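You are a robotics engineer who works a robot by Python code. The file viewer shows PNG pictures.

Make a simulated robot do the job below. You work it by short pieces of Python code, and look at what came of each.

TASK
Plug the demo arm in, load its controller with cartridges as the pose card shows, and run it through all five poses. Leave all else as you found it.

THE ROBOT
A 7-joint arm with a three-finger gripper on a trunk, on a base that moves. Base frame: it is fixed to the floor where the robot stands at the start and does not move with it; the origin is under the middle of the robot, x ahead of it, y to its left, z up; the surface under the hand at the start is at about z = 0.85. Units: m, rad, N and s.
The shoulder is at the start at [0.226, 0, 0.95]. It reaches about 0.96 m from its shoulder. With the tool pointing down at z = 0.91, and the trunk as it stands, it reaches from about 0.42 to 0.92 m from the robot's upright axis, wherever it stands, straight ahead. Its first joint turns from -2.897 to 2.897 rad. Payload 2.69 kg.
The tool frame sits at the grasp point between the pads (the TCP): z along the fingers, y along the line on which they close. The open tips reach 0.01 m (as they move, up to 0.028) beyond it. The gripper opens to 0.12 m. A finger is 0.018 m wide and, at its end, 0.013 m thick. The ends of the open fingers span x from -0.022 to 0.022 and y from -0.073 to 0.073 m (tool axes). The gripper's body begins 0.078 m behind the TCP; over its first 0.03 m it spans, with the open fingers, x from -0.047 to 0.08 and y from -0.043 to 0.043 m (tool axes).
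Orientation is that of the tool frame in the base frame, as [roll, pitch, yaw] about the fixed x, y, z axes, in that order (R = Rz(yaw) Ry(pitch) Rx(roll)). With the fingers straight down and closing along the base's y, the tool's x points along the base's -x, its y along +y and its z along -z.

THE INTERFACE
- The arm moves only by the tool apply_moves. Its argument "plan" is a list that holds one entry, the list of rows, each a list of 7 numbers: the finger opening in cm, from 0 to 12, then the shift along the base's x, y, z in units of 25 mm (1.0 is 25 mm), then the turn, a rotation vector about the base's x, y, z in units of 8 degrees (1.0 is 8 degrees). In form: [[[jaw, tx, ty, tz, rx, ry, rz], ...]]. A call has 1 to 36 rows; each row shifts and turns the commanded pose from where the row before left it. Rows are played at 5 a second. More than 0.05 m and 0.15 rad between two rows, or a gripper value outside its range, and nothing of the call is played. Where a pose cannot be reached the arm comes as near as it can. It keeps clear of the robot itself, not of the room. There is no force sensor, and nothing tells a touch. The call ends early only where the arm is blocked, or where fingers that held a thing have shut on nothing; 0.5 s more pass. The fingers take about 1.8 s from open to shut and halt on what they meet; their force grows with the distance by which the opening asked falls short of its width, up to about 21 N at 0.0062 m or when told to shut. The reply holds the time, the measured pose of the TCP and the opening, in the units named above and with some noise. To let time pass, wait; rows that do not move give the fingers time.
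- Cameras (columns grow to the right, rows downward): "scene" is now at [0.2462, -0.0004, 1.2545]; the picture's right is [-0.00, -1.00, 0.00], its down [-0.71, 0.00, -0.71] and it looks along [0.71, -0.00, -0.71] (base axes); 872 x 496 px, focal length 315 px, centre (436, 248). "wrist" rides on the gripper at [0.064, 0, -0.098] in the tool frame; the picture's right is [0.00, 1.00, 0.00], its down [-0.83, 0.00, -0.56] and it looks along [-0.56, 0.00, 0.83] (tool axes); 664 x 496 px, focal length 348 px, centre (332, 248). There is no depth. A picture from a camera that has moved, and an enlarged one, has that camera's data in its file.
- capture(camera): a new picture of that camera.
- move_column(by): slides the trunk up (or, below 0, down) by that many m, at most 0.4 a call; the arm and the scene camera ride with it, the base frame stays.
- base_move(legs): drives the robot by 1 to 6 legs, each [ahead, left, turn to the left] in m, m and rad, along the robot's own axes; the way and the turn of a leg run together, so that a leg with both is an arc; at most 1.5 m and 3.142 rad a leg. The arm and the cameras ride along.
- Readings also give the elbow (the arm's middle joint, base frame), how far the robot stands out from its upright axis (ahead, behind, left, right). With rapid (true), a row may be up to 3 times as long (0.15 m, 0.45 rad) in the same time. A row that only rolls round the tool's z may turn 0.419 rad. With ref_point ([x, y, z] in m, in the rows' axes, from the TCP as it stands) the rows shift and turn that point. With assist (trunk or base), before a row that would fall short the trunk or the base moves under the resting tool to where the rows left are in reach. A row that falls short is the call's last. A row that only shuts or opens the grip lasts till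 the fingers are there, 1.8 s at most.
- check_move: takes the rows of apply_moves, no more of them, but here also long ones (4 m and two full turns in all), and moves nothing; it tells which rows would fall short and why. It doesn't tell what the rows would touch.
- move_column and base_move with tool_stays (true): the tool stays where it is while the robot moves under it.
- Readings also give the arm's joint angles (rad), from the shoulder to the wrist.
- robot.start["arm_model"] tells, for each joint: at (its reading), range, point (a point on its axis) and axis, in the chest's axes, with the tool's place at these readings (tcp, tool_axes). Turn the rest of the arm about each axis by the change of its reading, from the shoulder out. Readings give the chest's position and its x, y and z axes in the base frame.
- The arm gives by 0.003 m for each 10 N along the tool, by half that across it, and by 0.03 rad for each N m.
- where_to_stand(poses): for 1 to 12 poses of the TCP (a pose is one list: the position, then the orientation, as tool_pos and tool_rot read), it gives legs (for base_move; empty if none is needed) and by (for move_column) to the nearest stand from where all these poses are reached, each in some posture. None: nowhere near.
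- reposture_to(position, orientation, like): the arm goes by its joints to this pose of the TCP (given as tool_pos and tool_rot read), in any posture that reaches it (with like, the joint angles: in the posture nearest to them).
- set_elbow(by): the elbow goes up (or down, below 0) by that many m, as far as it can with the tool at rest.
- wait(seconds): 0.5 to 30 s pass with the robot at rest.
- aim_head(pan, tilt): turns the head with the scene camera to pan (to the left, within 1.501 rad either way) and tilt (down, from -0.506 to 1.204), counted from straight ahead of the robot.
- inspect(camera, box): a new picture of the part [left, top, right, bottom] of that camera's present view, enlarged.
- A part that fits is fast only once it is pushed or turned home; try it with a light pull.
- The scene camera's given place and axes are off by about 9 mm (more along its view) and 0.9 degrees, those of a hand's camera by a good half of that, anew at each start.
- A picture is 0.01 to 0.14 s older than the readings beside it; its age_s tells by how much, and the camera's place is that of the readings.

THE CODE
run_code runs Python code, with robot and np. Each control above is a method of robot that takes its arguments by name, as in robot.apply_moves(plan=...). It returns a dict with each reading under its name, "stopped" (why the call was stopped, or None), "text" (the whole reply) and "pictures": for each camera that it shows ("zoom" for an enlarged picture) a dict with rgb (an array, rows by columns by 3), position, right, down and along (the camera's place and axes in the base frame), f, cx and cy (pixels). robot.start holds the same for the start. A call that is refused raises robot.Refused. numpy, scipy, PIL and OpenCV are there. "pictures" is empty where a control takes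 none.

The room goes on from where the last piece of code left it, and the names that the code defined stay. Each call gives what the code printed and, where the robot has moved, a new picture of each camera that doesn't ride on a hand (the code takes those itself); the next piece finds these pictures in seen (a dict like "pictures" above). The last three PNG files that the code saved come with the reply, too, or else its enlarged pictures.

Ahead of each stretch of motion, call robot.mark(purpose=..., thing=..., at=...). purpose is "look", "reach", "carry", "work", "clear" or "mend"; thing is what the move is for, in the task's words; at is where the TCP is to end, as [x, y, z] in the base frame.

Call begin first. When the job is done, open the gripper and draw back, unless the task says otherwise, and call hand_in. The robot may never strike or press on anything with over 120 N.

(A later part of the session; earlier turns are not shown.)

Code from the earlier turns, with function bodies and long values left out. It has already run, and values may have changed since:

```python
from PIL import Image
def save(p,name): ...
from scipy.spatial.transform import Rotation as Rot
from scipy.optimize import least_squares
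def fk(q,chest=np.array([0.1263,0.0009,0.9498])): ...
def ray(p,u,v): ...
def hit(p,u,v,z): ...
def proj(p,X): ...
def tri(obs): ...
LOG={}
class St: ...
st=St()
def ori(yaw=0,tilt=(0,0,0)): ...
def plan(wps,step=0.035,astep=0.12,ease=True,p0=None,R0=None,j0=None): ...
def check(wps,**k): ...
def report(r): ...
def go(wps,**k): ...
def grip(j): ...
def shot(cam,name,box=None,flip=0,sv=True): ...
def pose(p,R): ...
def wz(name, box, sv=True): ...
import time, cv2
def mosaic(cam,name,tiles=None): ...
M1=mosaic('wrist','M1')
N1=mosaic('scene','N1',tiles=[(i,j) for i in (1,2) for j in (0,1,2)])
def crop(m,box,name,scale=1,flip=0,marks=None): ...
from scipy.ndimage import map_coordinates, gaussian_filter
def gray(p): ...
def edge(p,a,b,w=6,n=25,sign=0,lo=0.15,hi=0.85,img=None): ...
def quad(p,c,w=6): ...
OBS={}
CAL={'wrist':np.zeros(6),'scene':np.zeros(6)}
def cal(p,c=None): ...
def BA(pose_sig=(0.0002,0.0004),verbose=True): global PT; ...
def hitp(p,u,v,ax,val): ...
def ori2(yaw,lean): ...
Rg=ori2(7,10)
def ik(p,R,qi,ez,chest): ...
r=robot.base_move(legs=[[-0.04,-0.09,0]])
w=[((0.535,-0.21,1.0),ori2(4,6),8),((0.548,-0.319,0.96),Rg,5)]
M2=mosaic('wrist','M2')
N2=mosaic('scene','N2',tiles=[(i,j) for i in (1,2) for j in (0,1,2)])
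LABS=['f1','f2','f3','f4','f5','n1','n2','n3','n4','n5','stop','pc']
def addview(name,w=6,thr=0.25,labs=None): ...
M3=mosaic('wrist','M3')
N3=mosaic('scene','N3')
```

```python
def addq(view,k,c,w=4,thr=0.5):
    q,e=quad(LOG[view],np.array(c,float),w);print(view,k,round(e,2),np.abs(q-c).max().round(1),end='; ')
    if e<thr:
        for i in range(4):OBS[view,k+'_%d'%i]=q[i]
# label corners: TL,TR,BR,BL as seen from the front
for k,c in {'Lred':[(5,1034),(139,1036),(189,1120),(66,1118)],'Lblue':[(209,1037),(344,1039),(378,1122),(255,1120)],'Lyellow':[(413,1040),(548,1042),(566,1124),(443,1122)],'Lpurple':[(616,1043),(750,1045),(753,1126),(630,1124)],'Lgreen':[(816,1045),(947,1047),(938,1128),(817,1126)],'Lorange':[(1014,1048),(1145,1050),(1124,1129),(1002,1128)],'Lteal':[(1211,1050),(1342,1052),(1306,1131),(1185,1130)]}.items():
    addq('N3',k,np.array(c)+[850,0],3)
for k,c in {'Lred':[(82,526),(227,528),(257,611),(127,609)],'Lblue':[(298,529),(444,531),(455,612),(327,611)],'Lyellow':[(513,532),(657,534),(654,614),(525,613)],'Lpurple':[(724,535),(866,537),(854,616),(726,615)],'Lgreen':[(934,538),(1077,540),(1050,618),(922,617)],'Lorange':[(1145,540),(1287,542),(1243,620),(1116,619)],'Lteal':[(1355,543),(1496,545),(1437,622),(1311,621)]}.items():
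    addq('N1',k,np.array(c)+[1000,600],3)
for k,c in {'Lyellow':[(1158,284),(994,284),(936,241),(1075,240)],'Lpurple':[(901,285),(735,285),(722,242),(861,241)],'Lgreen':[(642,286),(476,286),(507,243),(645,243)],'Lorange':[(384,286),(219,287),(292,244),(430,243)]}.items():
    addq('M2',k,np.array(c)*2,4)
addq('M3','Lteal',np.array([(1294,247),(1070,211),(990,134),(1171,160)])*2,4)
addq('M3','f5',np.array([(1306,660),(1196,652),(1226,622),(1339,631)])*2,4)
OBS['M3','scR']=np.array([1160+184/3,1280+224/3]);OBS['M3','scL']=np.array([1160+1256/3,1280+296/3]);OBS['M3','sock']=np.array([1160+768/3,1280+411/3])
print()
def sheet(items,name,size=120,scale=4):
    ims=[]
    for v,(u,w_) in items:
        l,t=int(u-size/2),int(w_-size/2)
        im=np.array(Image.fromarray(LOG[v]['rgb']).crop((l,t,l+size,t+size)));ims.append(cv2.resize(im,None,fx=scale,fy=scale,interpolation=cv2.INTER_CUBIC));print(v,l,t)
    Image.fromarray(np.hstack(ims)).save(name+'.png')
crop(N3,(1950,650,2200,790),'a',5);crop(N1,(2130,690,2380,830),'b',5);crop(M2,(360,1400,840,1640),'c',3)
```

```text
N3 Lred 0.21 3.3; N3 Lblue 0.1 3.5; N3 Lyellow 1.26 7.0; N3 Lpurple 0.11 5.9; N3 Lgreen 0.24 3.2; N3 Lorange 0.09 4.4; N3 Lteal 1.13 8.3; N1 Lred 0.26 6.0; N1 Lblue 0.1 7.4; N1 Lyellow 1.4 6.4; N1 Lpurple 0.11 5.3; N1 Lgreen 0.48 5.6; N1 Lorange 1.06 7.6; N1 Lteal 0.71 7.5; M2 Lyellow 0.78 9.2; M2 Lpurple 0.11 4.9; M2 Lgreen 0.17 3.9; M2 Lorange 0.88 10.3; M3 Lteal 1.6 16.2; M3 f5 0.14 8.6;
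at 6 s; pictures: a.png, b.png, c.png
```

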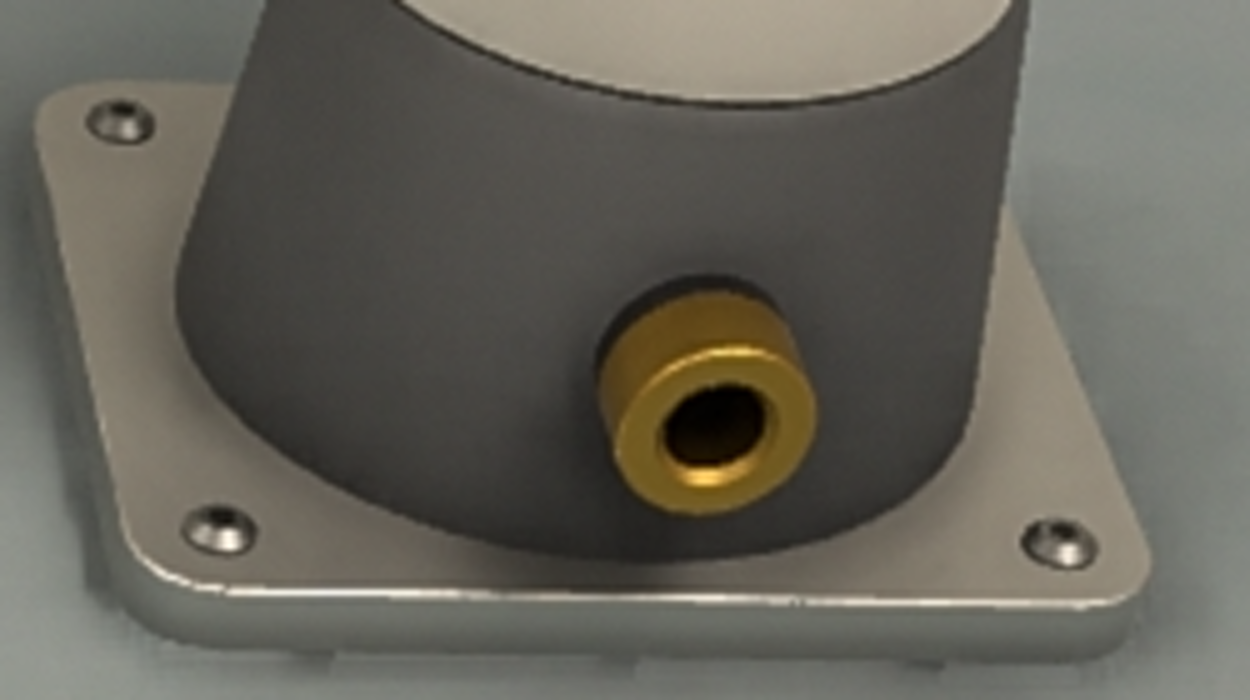

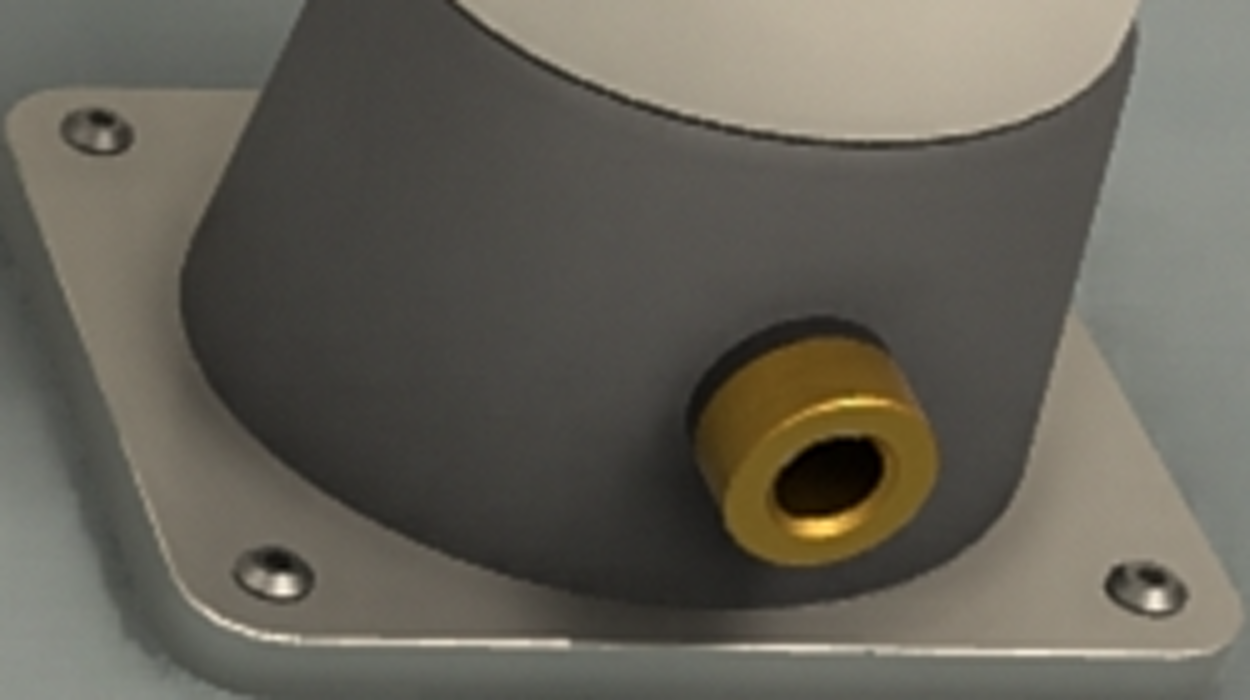

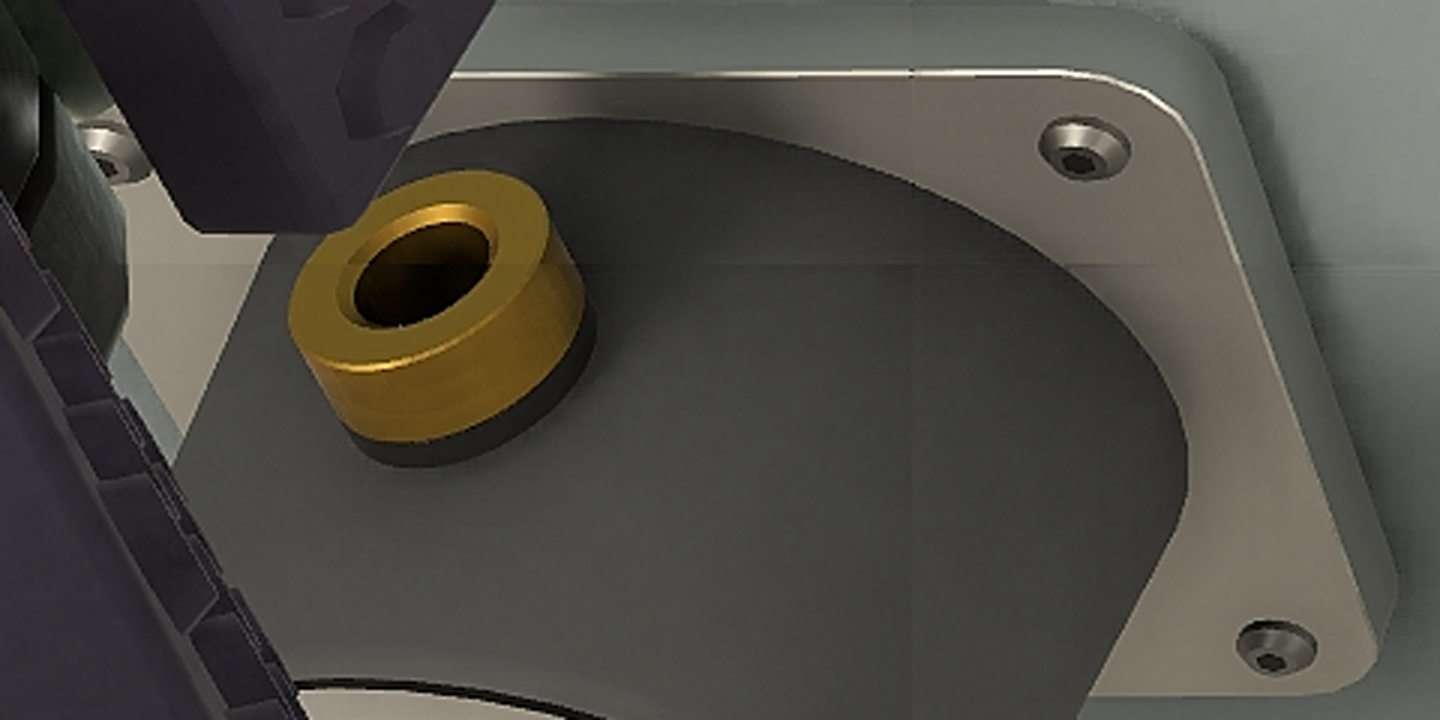

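```python
for v,o,s,d in (('N3',(1950,650),5,{'scL':(222,517),'scR':(1064,533),'scB':(123,110),'sock':(717,432)}),('N1',(2130,690),5,{'scL':(277,560),'scR':(1151,576),'scB':(100,119),'sock':(831,482)}),('M2',(360,1400),3,{'scL':(1078,162),'scB':(1271,662),'sock':(419,268)})):
    for k,uv in d.items():OBS[v,k]=np.array(o)+np.array(uv)/s
# redo cartridge labels on the min channel
def minch(p):
    q=dict(p);q['g']=gaussian_filter(p['rgb'].astype(np.float32).min(2),0.7);return q
MC={v:minch(LOG[v]) for v in ('N1','N3','M2','M3')}
def addq2(view,k,c,w=4,thr=0.4):
    q,e=quad(MC[view],np.array(c,float),w);q,e=quad(MC[view],q,3);q,e=quad(MC[view],q,3);print(view,k,round(e,2),np.abs(q-c).max().round(1),end='; ')
    for i in range(4):
        OBS.pop((view,k+'_%d'%i),None)
        if e<thr:OBS[view,k+'_%d'%i]=q[i]
for k,c in {'Lred':[(5,1034),(139,1036),(189,1120),(66,1118)],'Lblue':[(209,1037),(344,1039),(378,1122),(255,1120)],'Lyellow':[(413,1040),(548,1042),(566,1124),(443,1122)],'Lpurple':[(616,1043),(750,1045),(753,1126),(630,1124)],'Lgreen':[(816,1045),(947,1047),(938,1128),(817,1126)],'Lorange':[(1014,1048),(1145,1050),(1124,1129),(1002,1128)],'Lteal':[(1211,1050),(1342,1052),(1306,1131),(1185,1130)]}.items():
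    addq2('N3',k,np.array(c)+[850,0]+[[1,0],[-3,0],[-2,-1],[1,-1]],4)
for k,c in {'Lred':[(82,526),(227,528),(257,611),(127,609)],'Lblue':[(298,529),(444,531),(455,612),(327,611)],'Lyellow':[(513,532),(657,534),(654,614),(525,613)],'Lpurple':[(724,535),(866,537),(854,616),(726,615)],'Lgreen':[(934,538),(1077,540),(1050,618),(922,617)],'Lorange':[(1145,540),(1287,542),(1243,620),(1116,619)],'Lteal':[(1355,543),(1496,545),(1437,622),(1311,621)]}.items():
    addq2('N1',k,np.array(c)+[1000,600]+[[1,0],[-3,0],[-2,-1],[1,-1]],4)
for k,c in {'Lyellow':[(1158,284),(994,284),(936,241),(1075,240)],'Lpurple':[(901,285),(735,285),(722,242),(861,241)],'Lgreen':[(642,286),(476,286),(507,243),(645,243)],'Lorange':[(384,286),(219,287),(292,244),(430,243)]}.items():
    addq2('M2',k,np.array(c)*2,6)
addq2('M3','Lteal',np.array([(1291,248),(1070,212),(990,134),(1171,160)])*2,7)
def BA(verbose=True):
    global PT,DV
    views=sorted({v for v,k in OBS});keys=sorted({k for v,k in OBS if sum((vv,k) in OBS for vv in views)>=2})
    X0=np.array([PT[k] if k in PT else tri([(cal(LOG[v]),*OBS[v,k]) for v in views if (v,k) in OBS])[0] for k in keys])
    top=np.array([k[0] in 'fn' and k[1].isdigit() or k.startswith('stop') for k in keys])
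    idx={v:[i for i,k in enumerate(keys) if (v,k) in OBS] for v in views};uv={v:np.array([OBS[v,keys[i]] for i in idx[v]]) for v in views}
    sg={v:np.array([0.5 if keys[i][0] in 'L' or keys[i][:2] in('sc','so') else 0.25 for i in idx[v]])[:,None] for v in views}
    nv=len(views);ps=np.array([[0.0005]*3+[0.0015 if LOG[v]['cam']=='wrist' else 0.0005]*3 for v in views])
    def res(x,det=False):
        c={'wrist':x[:6],'scene':x[6:12]};X=x[13+6*nv:].reshape(-1,3);D=x[13:13+6*nv].reshape(-1,6);out=[]
        for j,v in enumerate(views):
            p=LOG[v];e=(proj(cal(p,c[p['cam']]+D[j]),X[idx[v]])-uv[v]);out.append((e/sg[v]).ravel())
            if det:print(v,len(e),'rms px',np.sqrt(np.mean(e**2)).round(2),'max',np.abs(e).max().round(2),(D[j]*1000).round(2))
        out+= [x[:3]/0.003,x[3:6]/0.006,x[6:9]/0.007,x[9:12]/0.012,(X[top,2]-x[12])/0.0001,(D/ps).ravel()]
        return np.concatenate(out)
    s=least_squares(res,np.r_[CAL['wrist'],CAL['scene'],0.896,np.zeros(6*nv),X0.ravel()],x_scale=0.001,loss='soft_l1',f_scale=3,max_nfev=25)
    x=s.x;CAL['wrist']=x[:6];CAL['scene']=x[6:12];PT=dict(zip(keys,x[13+6*nv:].reshape(-1,3)));DV=dict(zip(views,x[13:13+6*nv].reshape(-1,6)))
    sd=np.sqrt(np.diag(np.linalg.inv(s.jac.T@s.jac)))
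    if verbose:
        res(x,True);print('wrist',x[:6]*1000,sd[:6]*1000);print('scene',x[6:12]*1000,sd[6:12]*1000);print('ztop',x[12],sd[12])
    return x[12]
print();ztop=BA()
def V(name): return cal(LOG[name],CAL[LOG[name]['cam']]+DV.get(name,0))
def Q(k): return np.array([PT[k+'_%d'%i] for i in range(4)])
for k in ('f1','f5','Lred','Lblue','Lyellow','Lpurple','Lgreen','Lorange','Lteal'):
    if k+'_0' in PT: q=Q(k);print(k,q.mean(0),np.linalg.norm(q-np.roll(q,-1,0),axis=1),q[:2].mean(0)-q[2:].mean(0))
for k in ('scL','scR','scB','sock'):print(k,PT[k])
crop(N3,(2200,960,2340,1100),'a',6);crop(M2,(0,680,200,980),'b',3)
```

```text
N3 Lred 0.18 2.2; N3 Lblue 0.1 2.2; N3 Lyellow 0.22 2.3; N3 Lpurple 0.12 2.9; N3 Lgreen 0.22 2.2; N3 Lorange 0.13 3.3; N3 Lteal 0.08 5.0; N1 Lred 0.23 2.9; N1 Lblue 0.11 4.4; N1 Lyellow 0.17 3.3; N1 Lpurple 0.11 4.3; N1 Lgreen 0.29 6.9; N1 Lorange 0.18 7.0; N1 Lteal 0.08 7.0; M2 Lyellow 0.64 9.3; M2 Lpurple 0.09 4.6; M2 Lgreen 0.18 3.9; M2 Lorange 0.07 6.4; M3 Lteal 1.66 32.2; 
M1 32 rms px 0.13 max 0.33 [ 0.33 -0.36  0.09 -1.08  0.47  1.16]
M2 47 rms px 0.14 max 0.42 [-0.66 -0.08 -0.44  0.09  1.02 -1.11]
M3 11 rms px 0.09 max 0.26 [ 0.07  0.23  0.21  1.02 -0.26 -0.65]
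N1 76 rms px 0.15 max 0.5 [ 0.24 -0.01 -0.2   0.03  0.14  0.15]
N2 40 rms px 0.15 max 0.3 [-0.06 -0.04  0.26 -0.14 -0.1  -0.22]
N3 80 rms px 0.15 max 0.39 [-0.21  0.04 -0.01  0.1  -0.01  0.03]
w0a 36 rms px 0.09 max 0.28 [ 0.15  0.17  0.14 -0.56 -1.39  0.97]
wrist [-2.2824 -1.3957  0.1586 -9.3587 -2.2578  5.8332] [2.7306 2.4186 2.4832 1.3329 1.2766 1.5214]
scene [ -4.7568  -1.6673  10.336  -11.9061  15.1565 -16.1969] [2.8889 2.5121 2.6198 1.1114 1.3155 1.2224]
ztop 0.8949895489186349 0.0025917533018654996
f1 [0.6587 0.1758 0.895 ] [0.0455 0.0197 0.0455 0.0199] [ 0.0198 -0.      0.    ]
f5 [ 0.6582 -0.0792  0.895 ] [0.0455 0.0196 0.0455 0.0197] [ 0.0196 -0.      0.0001]
Lred [0.5082 0.1881 0.8974] [0.0442 0.0444 0.0441 0.044 ] [-0.     -0.      0.0442]
Lblue [0.508  0.1183 0.8975] [0.044  0.0443 0.0441 0.0444] [-0.      0.      0.0443]
Lyellow [0.5079 0.0485 0.8975] [0.0442 0.0444 0.0441 0.0439] [-0.0001  0.      0.0442]
Lpurple [ 0.5076 -0.0212  0.8977] [0.044  0.0444 0.044  0.0444] [-0.0002 -0.0001  0.0444]
Lgreen [ 0.5075 -0.0909  0.8977] [0.0438 0.0443 0.044  0.0443] [-0.0002  0.0001  0.0443]
Lorange [ 0.5075 -0.1606  0.8976] [0.0439 0.044  0.0439 0.0442] [-0.0001  0.0001  0.0441]
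Lteal [ 0.5074 -0.2303  0.8976] [0.0442 0.0443 0.0443 0.0442] [ 0.     -0.0001  0.0443]
scL [ 0.7686 -0.2307  0.8614]
scR [ 0.7687 -0.3203  0.8612]
scB [ 0.8472 -0.2304  0.8622]
sock [ 0.7539 -0.2755  0.8831]
at 6 s; pictures: a.png, b.png
```

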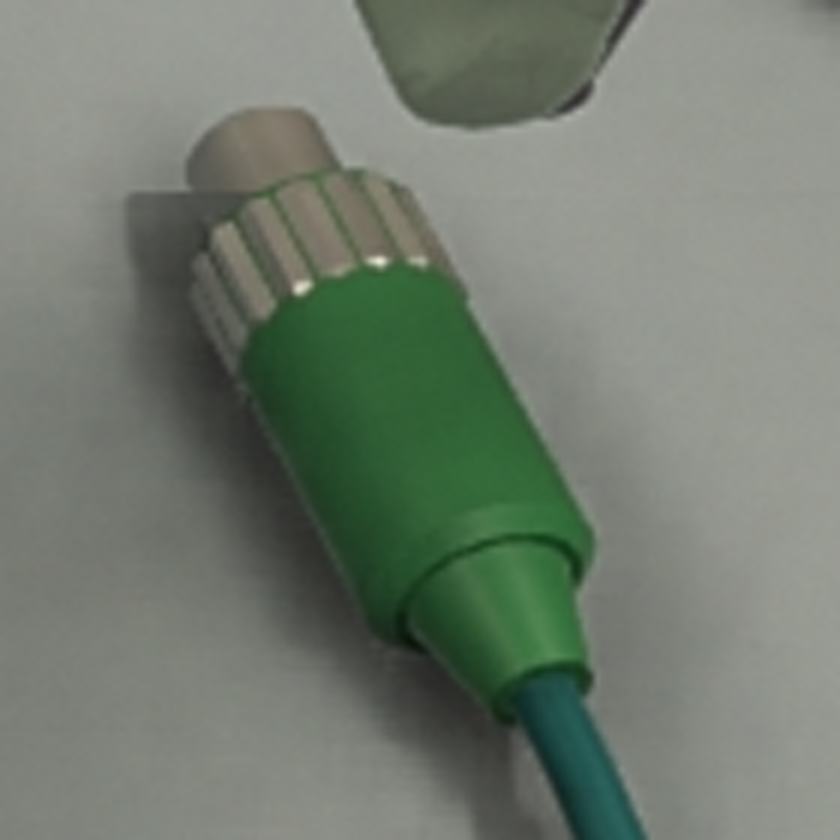

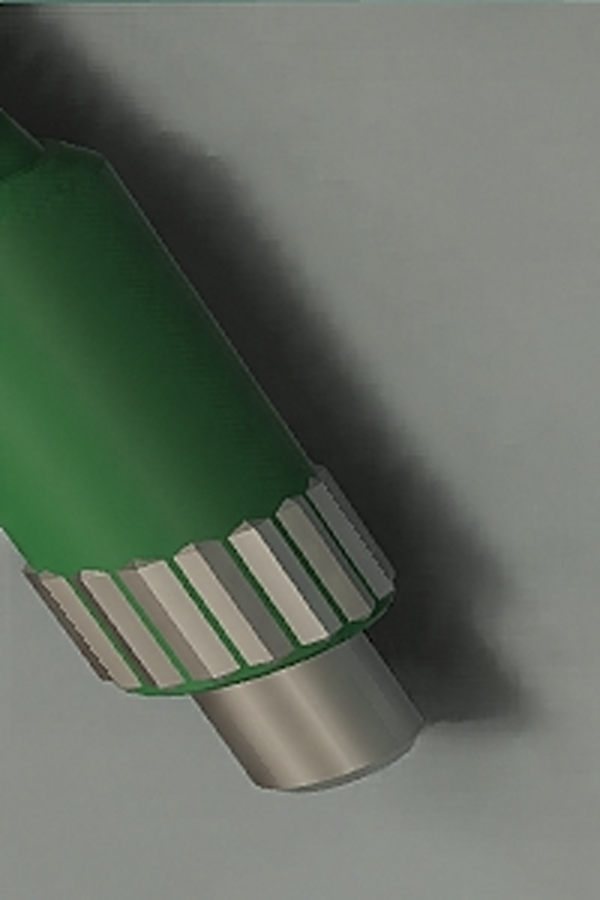

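```python
def U(o,s,pts): return np.array(o)+np.array(pts,float)/s
PO={'M3':((1200,440),3,{0:[(273,1070),(290,1098),(325,1114),(365,1119),(405,1114),(440,1097),(455,1072)],1:[(230,960),(272,990),(320,1002),(370,1005),(420,1000),(460,990),(505,960)],2:[(210,350),(245,395),(310,424),(380,432),(450,423),(515,395),(545,355)],3:[(243,322),(262,352),(310,376),(378,385),(440,378),(495,355),(514,325)],4:[(306,135),(330,160),(380,171),(430,162),(458,137),(330,112),(432,113)]}),
'N3':((2200,960),6,{0:[(187,170),(200,140),(235,115),(280,106),(315,115)],1:[(207,238),(235,205),(285,178),(340,168),(385,174)],3:[(400,620),(420,585),(470,550),(530,535),(575,548),(583,570)],4:[(495,705),(510,680),(545,664),(580,664),(592,680)]}),
'M2':((0,680),3,{0:[(258,785),(300,790),(350,777),(400,750),(422,724)],1:[(130,692),(165,696),(220,688),(290,668),(360,635),(394,598)]})}
def axis(yaw,pitch): return np.array([np.cos(yaw)*np.cos(pitch),np.sin(yaw)*np.cos(pitch),np.sin(pitch)])
def circ_res(cam,uv,c,a,r_):
    out=[]
    for u,v in uv:
        o,d=ray(cam,u,v);X=o+d*((c-o)@a)/(d@a);e=X-c;n_=e/np.linalg.norm(e);tn=np.cross(a,n_);m=np.cross(d,tn);m/=np.linalg.norm(m)
        out.append((np.linalg.norm(e)-r_)*abs(m@n_))
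    return np.array(out)
def res(x):
    a=axis(x[3],x[4]);s=np.r_[0,x[5:9]];out=[]
    for v,(o,sc,d) in PO.items():
        for k,pts in d.items(): out.append(circ_res(V(v),U(o,sc,pts),x[:3]-a*s[k],a,x[9+k]))
    return np.concatenate(out)*1000
s=least_squares(res,[0.596,-0.313,0.862,0.12,0,0.01,0.04,0.042,0.054,0.006,0.01,0.01,0.008,0.0045],x_scale=0.001)
PL=s.x.copy();print(PL,np.degrees(PL[3:5]),np.sqrt(np.mean(s.fun**2)))
mm=U((400,700),0.8,[(231,166),(269,296),(1349,58),(1306,200),(1283,260),(1247,375)]);nn=U((1280,400),2,[(1099,918),(1093,848),(296,961),(313,882),(324,852),(341,782)])
for a,b in zip(mm,nn):
    X,e=tri([(V('M1'),*a),(V('N1'),*b)]);print(M1['tR'].inv().apply(X-M1['tp'])*1000,e)
for v in ('w0a','M1','M2','M3'):
    p=V(v);Rc=np.array([p['right'],p['down'],p['along']]).T
    print(v,p['tR'].inv().apply(p['position']-p['tp'])*1000,np.degrees((p['tR'].inv()*Rot.from_matrix(Rc)).as_euler('xyz')))
print('ctrl bottom',tri([(V('N1'),2240,1066),(V('M1'),90,733)]), 'edge',hitp(V('M2'),1500,902,0,Q('pc').mean(0)[0]))
```

```text
[ 0.6007 -0.316   0.8588  0.1031  0.0053  0.0093  0.0416  0.0431  0.0543  0.0049  0.0079  0.0079  0.0064  0.006 ] [5.909  0.3046] 0.3501032690015423
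[  4.0233 -58.7775   8.1528] [0.0002, 0.0002]
[-14.1491 -59.0073   8.7533] [0.0001, 0.0001]
[16.352  60.7792  8.4003] [0.0001, 0.0001]
[-0.5973 60.775   7.3501] [0.0003, 0.0003]
[-9.4567 60.8427  8.4133] [0.0001, 0.0001]
[-27.0603  60.9525   8.1868] [0.0001, 0.0001]
w0a [ 67.3453  -3.4403 -97.24  ] [-34.2742   0.0814  90.194 ]
M1 [ 66.624   -2.495  -97.3894] [-34.2081   0.1595  90.2038]
M2 [ 66.7856  -2.2906 -97.2802] [-34.214    0.0919  90.1357]
M3 [ 67.0002  -2.1013 -95.185 ] [-34.1715   0.105   90.072 ]
ctrl bottom (array([ 0.5992, -0.2137,  0.8523]), [0.0002, 0.0002]) edge [ 0.5994 -0.0262  0.852 ]
at 6 s; pictures: none, as the robot has not moved
```

```python
import inspect as _i
WT=np.array([-3.23,-6.39,-1.76])/1000
def BA(verbose=True):
    global PT,DV
    views=sorted({v for v,k in OBS});keys=sorted({k for v,k in OBS if sum((vv,k) in OBS for vv in views)>=2})
    X0=np.array([PT[k] if k in PT else tri([(V(v),*OBS[v,k]) for v in views if (v,k) in OBS])[0] for k in keys])
    top=np.array([k[0] in 'fn' and k[1].isdigit() or k.startswith('stop') for k in keys])
    idx={v:[i for i,k in enumerate(keys) if (v,k) in OBS] for v in views};uv={v:np.array([OBS[v,keys[i]] for i in idx[v]]) for v in views}
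    sg={v:np.array([0.5 if keys[i][0] in 'L' or keys[i][:2] in('sc','so') else 0.25 for i in idx[v]])[:,None] for v in views}
    nv=len(views);ps=np.array([[0.0005]*3+[0.0015 if LOG[v]['cam']=='wrist' else 0.0005]*3 for v in views])
    def res(x,det=False):
        c={'wrist':x[:6],'scene':x[6:12]};X=x[13+6*nv:].reshape(-1,3);D=x[13:13+6*nv].reshape(-1,6);out=[]
        for j,v in enumerate(views):
            p=LOG[v];e=(proj(cal(p,c[p['cam']]+D[j]),X[idx[v]])-uv[v]);out.append((e/sg[v]).ravel())
            if det:print(v,len(e),'rms px',np.sqrt(np.mean(e**2)).round(2),'max',np.abs(e).max().round(2),(D[j]*1000).round(2))
        out+= [(x[:3]-WT)/0.0003,x[3:6]/0.006,x[6:9]/0.007,x[9:12]/0.012,(X[top,2]-x[12])/0.0001,(D/ps).ravel()]
        return np.concatenate(out)
    s=least_squares(res,np.r_[CAL['wrist'],CAL['scene'],0.894,np.zeros(6*nv),X0.ravel()],x_scale=0.001,loss='soft_l1',f_scale=3,max_nfev=30)
    x=s.x;CAL['wrist']=x[:6];CAL['scene']=x[6:12];PT=dict(zip(keys,x[13+6*nv:].reshape(-1,3)));DV=dict(zip(views,x[13:13+6*nv].reshape(-1,6)))
    if verbose:
        res(x,True);print('wrist',x[:6]*1000);print('scene',x[6:12]*1000);print('ztop',x[12])
    return x[12]
ztop=BA()
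def circle(c,a,r_,n=720):
    u=np.cross(a,[0,0,1.]);u/=np.linalg.norm(u);v=np.cross(a,u);t=np.linspace(0,2*np.pi,n+1)[:,None];return c+r_*(np.cos(t)*u+np.sin(t)*v)
def circ_res(cam,uv,c,a,r_):
    C=proj(cam,circle(c,a,r_));m=(C[1:]+C[:-1])/2;d=np.diff(C,axis=0);d/=np.linalg.norm(d,axis=1)[:,None]
    k=np.linalg.norm(uv[:,None]-m[None],axis=2).argmin(1);e=uv-m[k]
    return e[:,0]*d[k,1]-e[:,1]*d[k,0]
def res(x):
    a=axis(x[3],x[4]);s=np.r_[0,x[5:9]];out=[]
    for v,(o,sc,d) in PO.items():
        for k,pts in d.items(): out.append(circ_res(V(v),U(o,sc,pts),x[:3]-a*s[k],a,x[9+k]))
    return np.concatenate(out)
tip=tri([(V('M3'),1200+364/3,440+1070/3),(V('N3'),2200+255/6,960+155/6)]);print(tip)
s=least_squares(res,[*tip[0],0.11,0,0.009,0.04,0.042,0.054,0.0049,0.008,0.008,0.0065,0.0038],x_scale=0.001)
PL=s.x.copy();print(PL,np.degrees(PL[3:5]),np.sqrt(np.mean(s.fun**2)))
for k in ('scL','scR','scB','sock'):print(k,PT[k])
print('ctrl bottom',tri([(V('N1'),2240,1066),(V('M1'),90,733)]))
print('disc',tri([(V('N3'),850+1273,562),(V('N1'),2345,602)]),'elbow disc',hitp(V('N3'),850+1239,310,0,0.77))
# finger tips at 5 cm opening
for a,b in (((817*2,346*2),(850+1449,972)),):
    X,e=tri([(V('M3'),*a),(V('N3'),*b)]);print(st.R.inv().apply(X-st.p)*1000,e)
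p=V('M3')
def hit_tool(p,uv,ax,val,tp,tR):
    o,d=ray(p,*uv);o=tR.inv().apply(o-tp);d=tR.inv().apply(d);return o+d*(val-o[ax])/d[ax]
print(st.R.inv().apply(p['position']-st.p))
for uv,x in (((815,347),0.022),((805,426),0.004),((801,464),-0.004),((555,409),0.009),((563,478),-0.009)):
    print(hit_tool(p,np.array(uv)*2,0,x,st.p,st.R)*1000)
```

```text
M1 32 rms px 0.13 max 0.34 [ 0.24 -0.38  0.29 -0.95  0.39  1.12]
M2 47 rms px 0.14 max 0.42 [-0.91 -0.09 -0.24  0.24  0.92 -1.15]
M3 11 rms px 0.09 max 0.26 [ 0.19  0.42 -0.1   0.59 -0.04 -0.59]
N1 76 rms px 0.15 max 0.5 [ 0.14  0.   -0.21  0.02  0.13  0.16]
N2 40 rms px 0.15 max 0.31 [-0.01 -0.03  0.26 -0.14 -0.08 -0.22]
N3 80 rms px 0.15 max 0.39 [-0.15  0.05 -0.01  0.1  -0.02  0.03]
w0a 36 rms px 0.09 max 0.28 [ 0.31  0.12  0.1  -0.41 -1.43  0.96]
wrist [-3.246  -6.3702 -1.7435 -9.3473 -1.7751  5.3701]
scene [ -3.3571   2.9291   7.3643 -12.0412  14.6418 -16.6222]
ztop 0.8933195441148152
(array([ 0.5958, -0.3173,  0.8573]), [0.0003, 0.0003])
[ 0.5959 -0.3173  0.8572  0.1047  0.0018  0.0094  0.0416  0.0431  0.052   0.0049  0.0079  0.0079  0.0064  0.0035] [5.999 0.101] 0.43732952746359016
scL [ 0.7639 -0.2318  0.8598]
scR [ 0.7639 -0.3215  0.8596]
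scB [ 0.8427 -0.2315  0.8605]
sock [ 0.7491 -0.2767  0.8815]
ctrl bottom (array([ 0.5944, -0.2151,  0.8506]), [0.0002, 0.0002])
disc (array([ 0.7724, -0.2772,  0.9654]), [0.0013, 0.0013]) elbow disc [ 0.77   -0.2362  1.0743]
[21.8693 25.2798 24.7941] [0.0009, 0.0009]
[ 0.0718 -0.0034 -0.0969]
[22.     24.9851 26.266 ]
[ 4.     25.6127 28.7317]
[-4.     25.4044 26.9647]
[  9.     -24.6479  26.3653]
[ -9.     -24.8482  29.2714]
at 6 s; pictures: none, as the robot has not moved
```

```python
Rg=ori2(6,6);pg=np.array([0.5603,-0.3210,0.8797])
robot.mark(purpose='reach',thing="demo arm's plug",at=pg.tolist())
w=[(pg+[-0.003,0,0.028],Rg,2.7),(pg,Rg,2.7)]
if 'every' in check(w,step=0.016):
    go(w,step=0.016)
    M4=mosaic('wrist','M4');crop(M4,(0,0,2656,1984),'a',0.5)
    a=axis(PL[3],PL[4]);SS=np.r_[0,PL[5:9]];RR=PL[9:]
    mk=np.vstack([proj(V('M4'),circle(PL[:3]-a*SS[k],a,RR[k],24)) for k in range(5)])
    crop(M4,(1050,600,1700,1250),'b',2,marks=mk)
```

```text
8 every row is in reach
t 8.3 pos [ 0.5601 -0.3209  0.8802] err mm [-0.2  0.1  0.5] rot err deg [-0.15 -0.03  0.15] gap 0.0275 stopped None
   q [1.585, 1.695, -1.204, 1.99, -1.339, 1.751, -2.794] elbow [0.2172, -0.4471, 1.0072] chest [0.0854, -0.0909, 0.9495]
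at 8 s; pictures: scene, a.png, b.png
```

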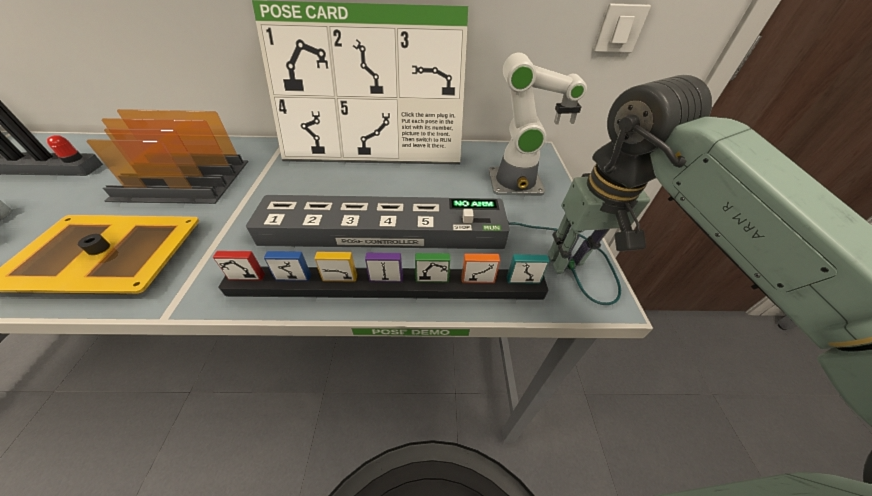

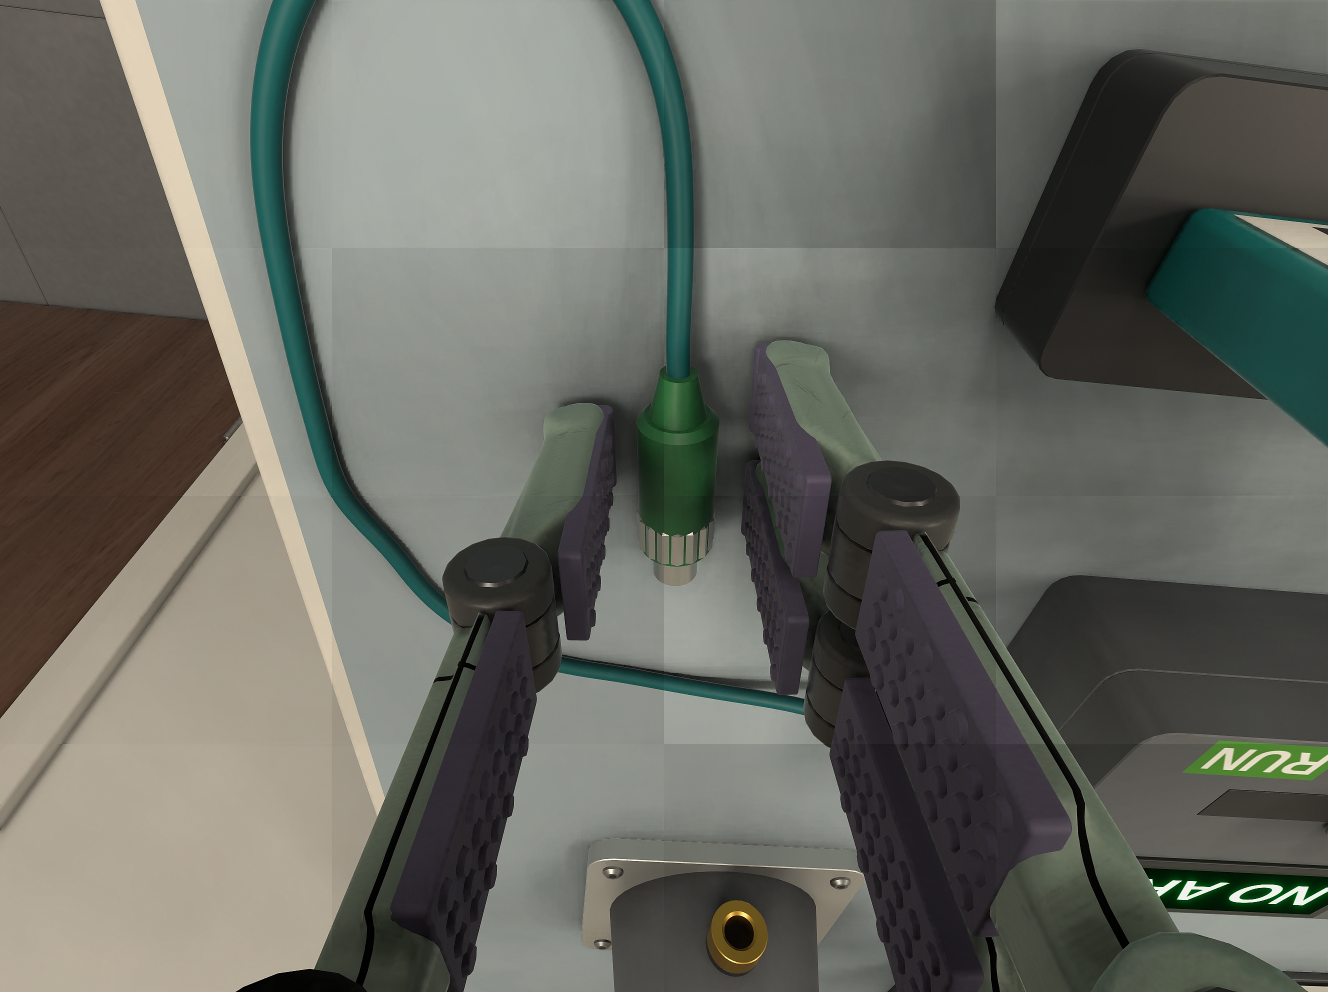

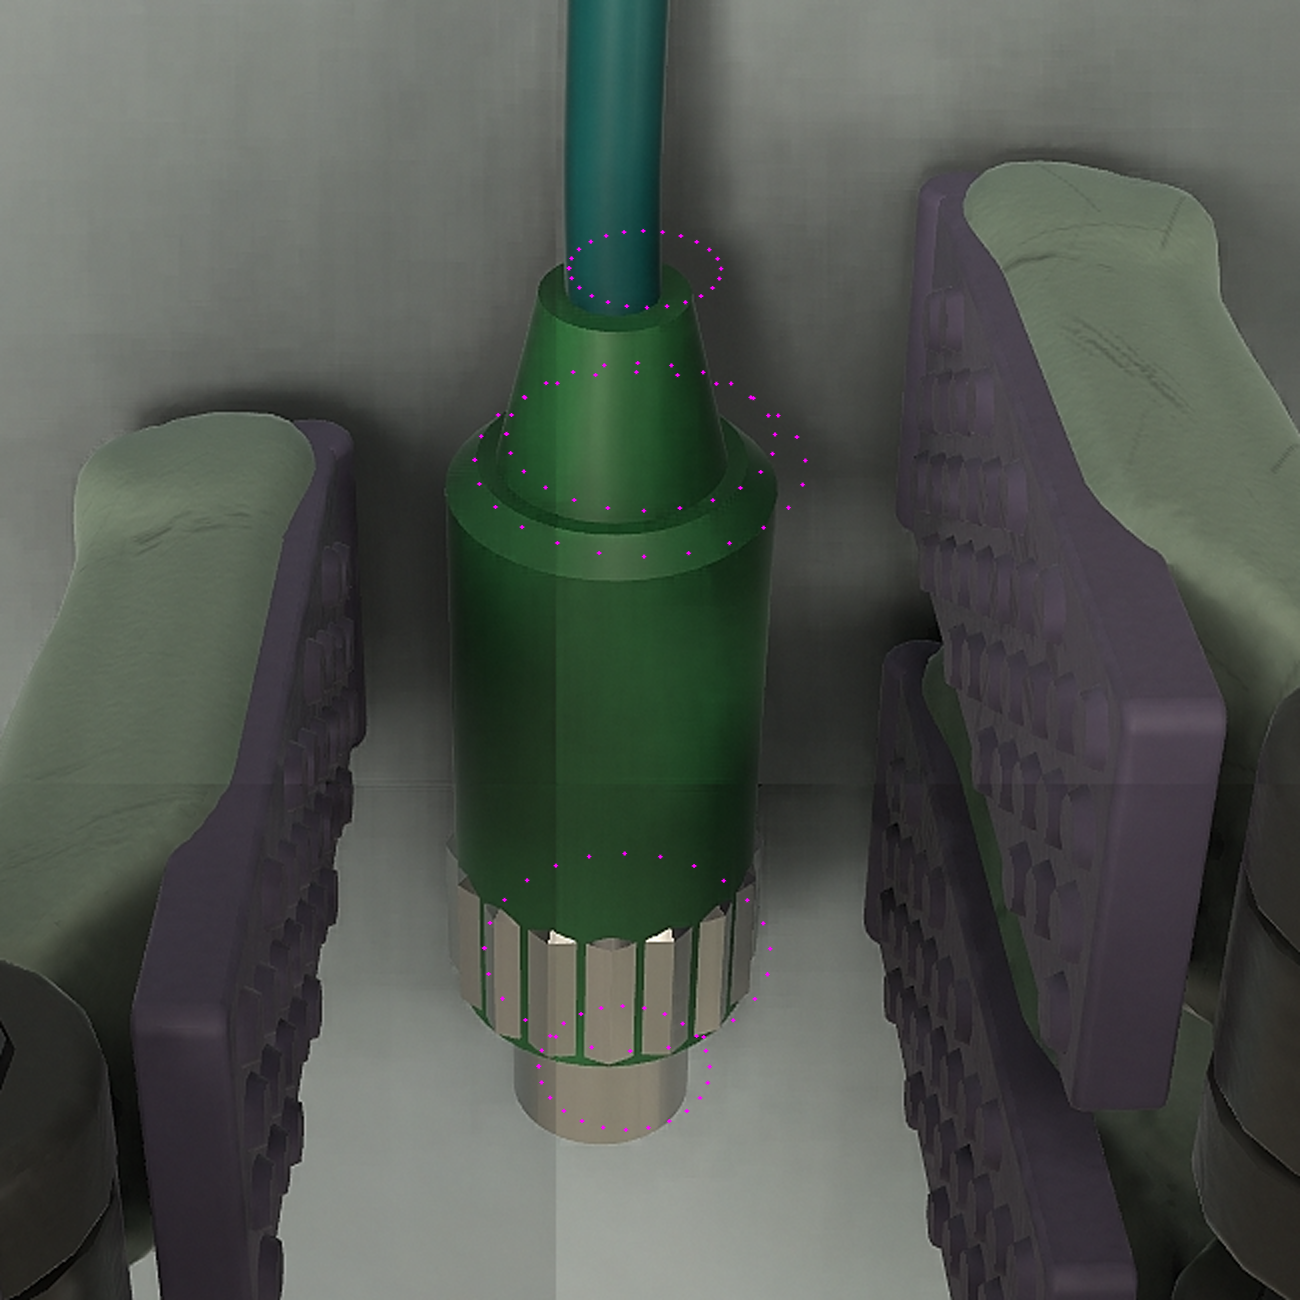

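```python
grip(0)
M5=mosaic('wrist','M5');crop(M5,(1050,600,1700,1250),'b',2);crop(M4,(1150,1660,1750,1984),'a',2.5)
```

```text
t 9.0 pos [ 0.56   -0.3198  0.8803] err mm [-0.3  1.2  0.6] rot err deg [-0.03 -0.02  0.16] gap 0.016 stopped None
   q [1.585, 1.695, -1.204, 1.99, -1.337, 1.751, -2.794] elbow [0.2129, -0.4478, 1.0029] chest [0.0856, -0.0909, 0.9494]
at 9 s; pictures: scene, b.png, a.png
```

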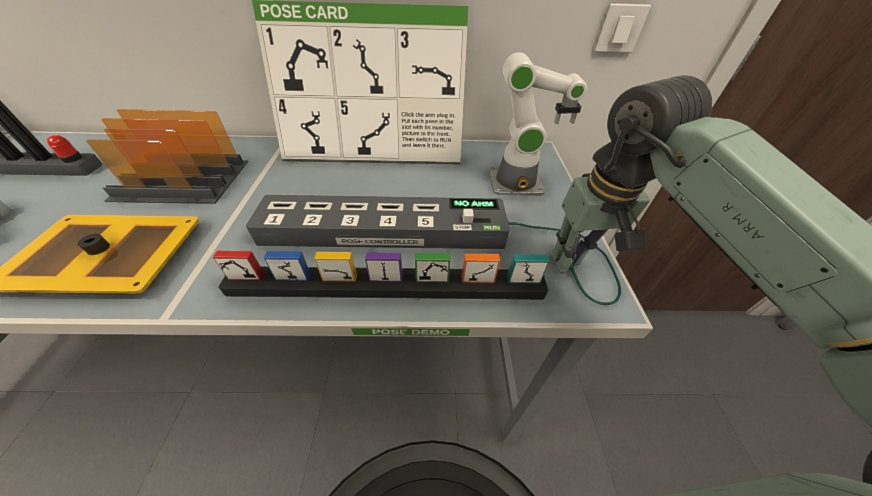

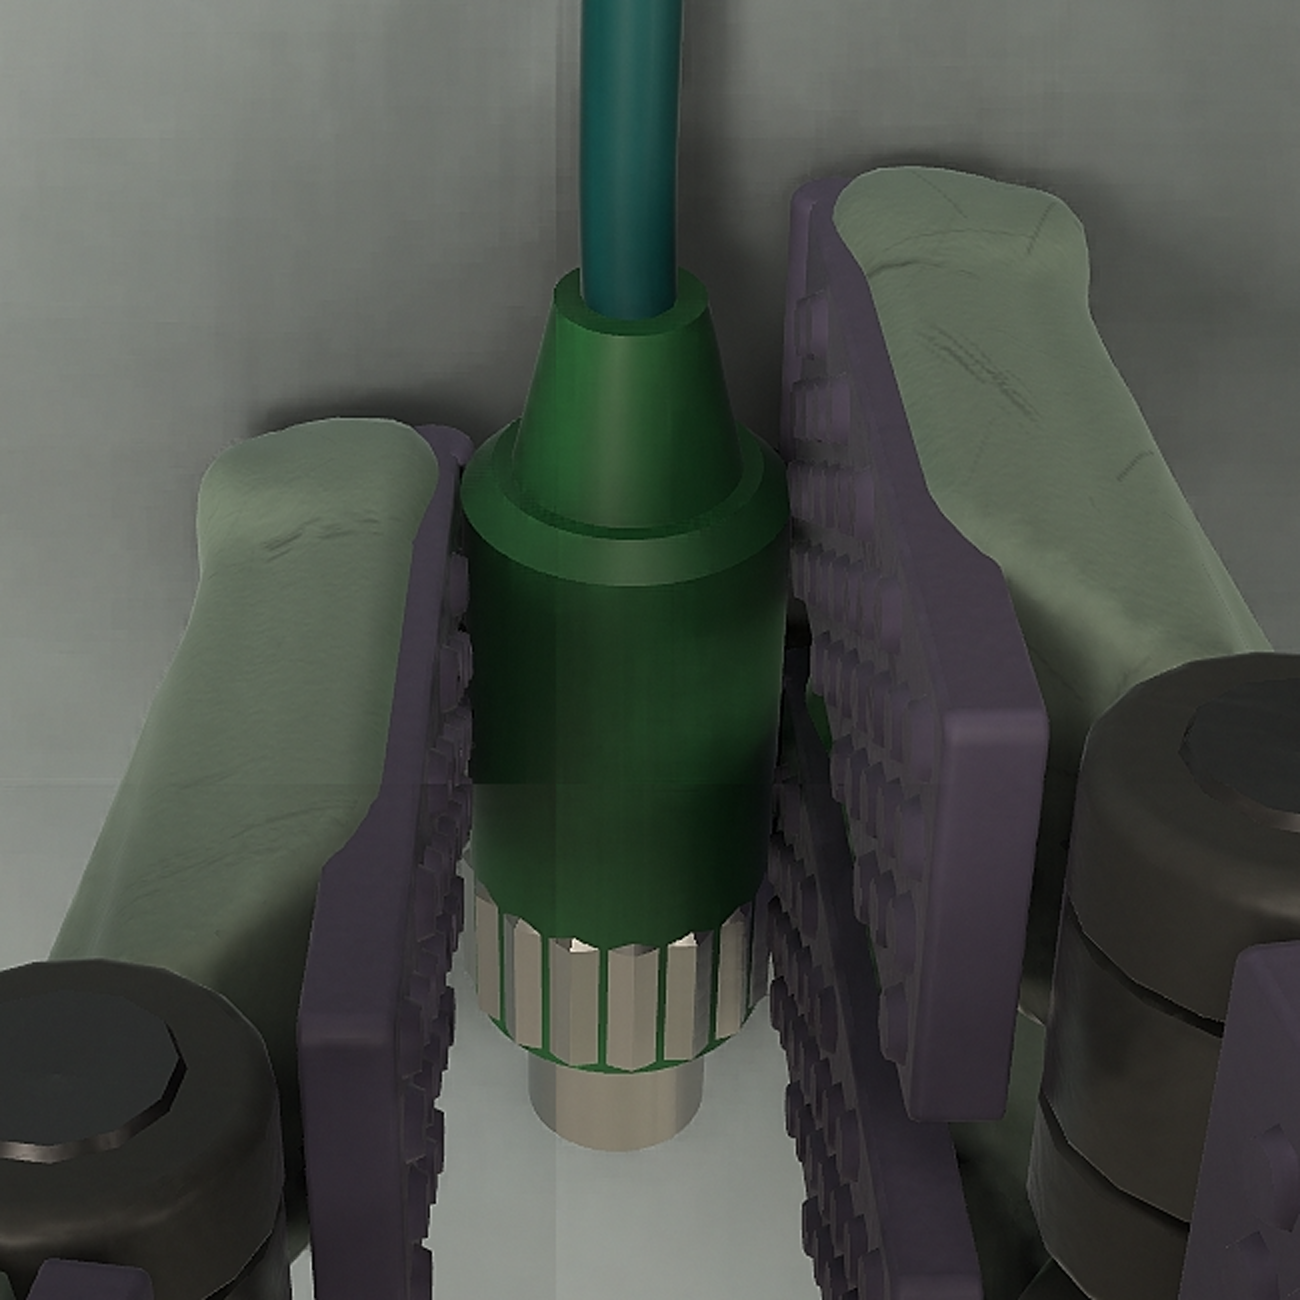

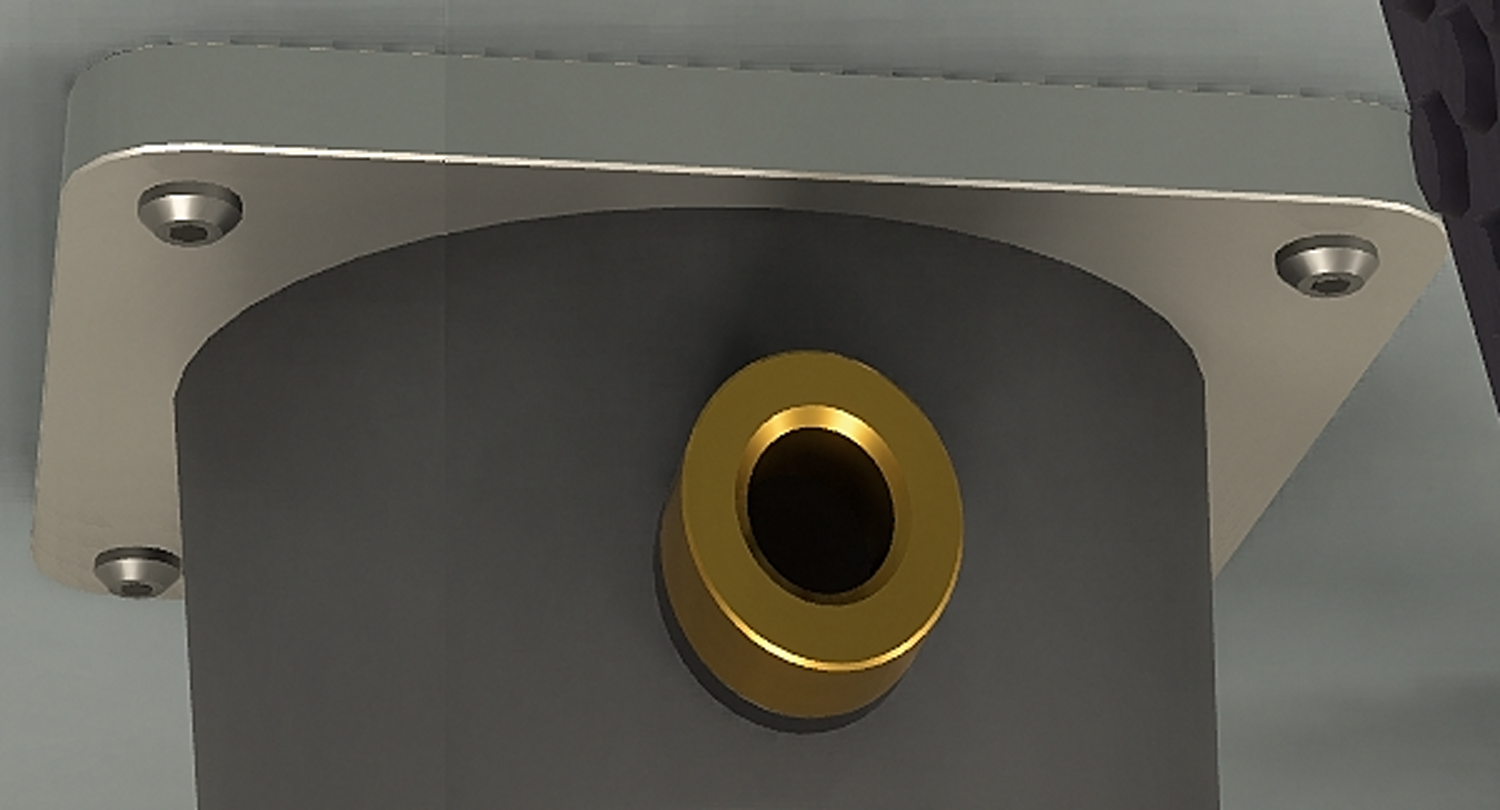

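```python
PO['M4']=((1050,600),2,{0:[(514,1085),(530,1120),(565,1139),(602,1144),(640,1139),(672,1120),(687,1087)],1:[(482,1018),(525,1050),(580,1064),(640,1063),(690,1044),(728,1014)],2:[(446,490),(470,535),(530,569),(612,580),(690,570),(752,536),(777,490)],3:[(477,460),(500,503),(555,528),(612,534),(670,528),(725,502),(748,460)],4:[(538,292),(560,320),(615,331),(670,320),(692,292)]})
o4=dict(zip(('sock','scR','scL'),U((1150,1660),2.5,[(822.5,504.5),(188,233),(1330,285)])))
def res(x):
    a=axis(x[3],x[4]);s=np.r_[0,x[5:9]];out=[];c4=cal(M4,CAL['wrist']+x[14:])
    for v,(o,sc,d) in PO.items():
        for k,pts in d.items(): out.append(circ_res(c4 if v=='M4' else V(v),U(o,sc,pts),x[:3]-a*s[k],a,x[9+k])/0.5)
    for k in o4: out.append((proj(c4,PT[k])-o4[k])/0.4)
    out+=[x[14:17]/0.0007,x[17:]/0.002]
    return np.concatenate(out)
s=least_squares(res,np.r_[PL,np.zeros(6)],x_scale=0.001);PL=s.x[:14].copy();DV4=s.x[14:].copy()
print(PL,np.degrees(PL[3:5]),DV4*1000,np.sqrt(np.mean(s.fun**2)))
SS=np.r_[0,PL[5:9]];RR=PL[9:]
c4=cal(M4,CAL['wrist']+DV4)
def RC(c): return np.array([c['right'],c['down'],c['along']]).T
print('cam in tool',st.R.inv().apply(c4['position']-st.p)*1000,np.degrees((st.R.inv()*Rot.from_matrix(RC(c4))).as_euler('xyz')))
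P5={0:[(529,1092),(545,1127),(580,1146),(617,1151),(655,1146),(687,1127),(702,1094)],2:[(461,496),(485,541),(545,575),(627,586),(705,576),(767,542),(792,496)],4:[(553,297),(575,325),(630,336),(685,325),(708,297)]}
def res(x):
    a=axis(x[3],x[4]);return np.concatenate([circ_res(c4,U((1050,600),2,pts),x[:3]-a*SS[k],a,RR[k])/0.5 for k,pts in P5.items()]+[(x[:3]-PL[:3])/0.001,(x[3:]-PL[3:5])/0.01])
s=least_squares(res,PL[:5],x_scale=0.001);print((s.x[:3]-PL[:3])*1000,np.degrees(s.x[3:]))
tip_c=RC(c4).T@(s.x[:3]-c4['position']);ax_c=RC(c4).T@axis(*s.x[3:])
tip_t=st.R.inv().apply(s.x[:3]-st.p);print('tip in tool',tip_t*1000,st.R.inv().apply(axis(*s.x[3:])))
Rs=ori2(0,6);ps=PT['sock']-[0.010,0,0]-Rs.apply(tip_t);print(ps)
w=[(pg+[0.012,0.002,0.03],None,None),((0.655,-0.283,0.912),Rs,None),(ps-[0.02,0,0],Rs,None),(ps,Rs,None)]
if 'every' in check(w,step=0.02):
    robot.mark(purpose='carry',thing="demo arm's plug",at=(ps+[0.0195,0,0]).tolist())
    go(w,step=0.02)
    M6=mosaic('wrist','M6');crop(M6,(0,0,2656,1984),'a',0.5)
    c=V('M6');T=c['position']+RC(c)@tip_c;a=RC(c)@ax_c
    mk=np.vstack([proj(c,circle(T-a*SS[k],a,RR[k],24)) for k in (0,2,4)]+[proj(c,circle(PT['sock'],np.array([1.,0,0]),0.0065,24))])
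    crop(M6,(1050,700,1700,1450),'b',2,marks=mk)
    shot('scene','c',[450,60,680,230])
```

```text
[ 0.5958 -0.3173  0.8572  0.1051  0.0012  0.0093  0.0416  0.0431  0.052   0.005   0.0078  0.008   0.0065  0.0035] [6.0214 0.0674] [ 1.2854 -0.9023 -0.8867  0.5366  0.6581 -0.001 ] 0.963830582192069
cam in tool [ 71.8624  -2.95   -97.5222] [-34.2555   0.0345  89.8405]
[-0.408   0.8241  0.8155] [ 6.2373 -0.0385]
tip in tool [-32.9322   0.8378  25.2874] [-0.9944  0.0041  0.1052]
[ 0.7038 -0.2775  0.9032]
11 every row is in reach
t 11.6 pos [ 0.7048 -0.2785  0.9018] err mm [ 1.  -1.  -1.4] rot err deg [ 0.09 -0.19  0.04] gap 0.016 stopped None
   q [1.175, 1.803, -1.319, 1.573, -1.377, 1.717, -2.697] elbow [0.3547, -0.3981, 1.0401] chest [0.0857, -0.091, 0.9491]
at 12 s; pictures: scene, a.png, b.png, c.png
```

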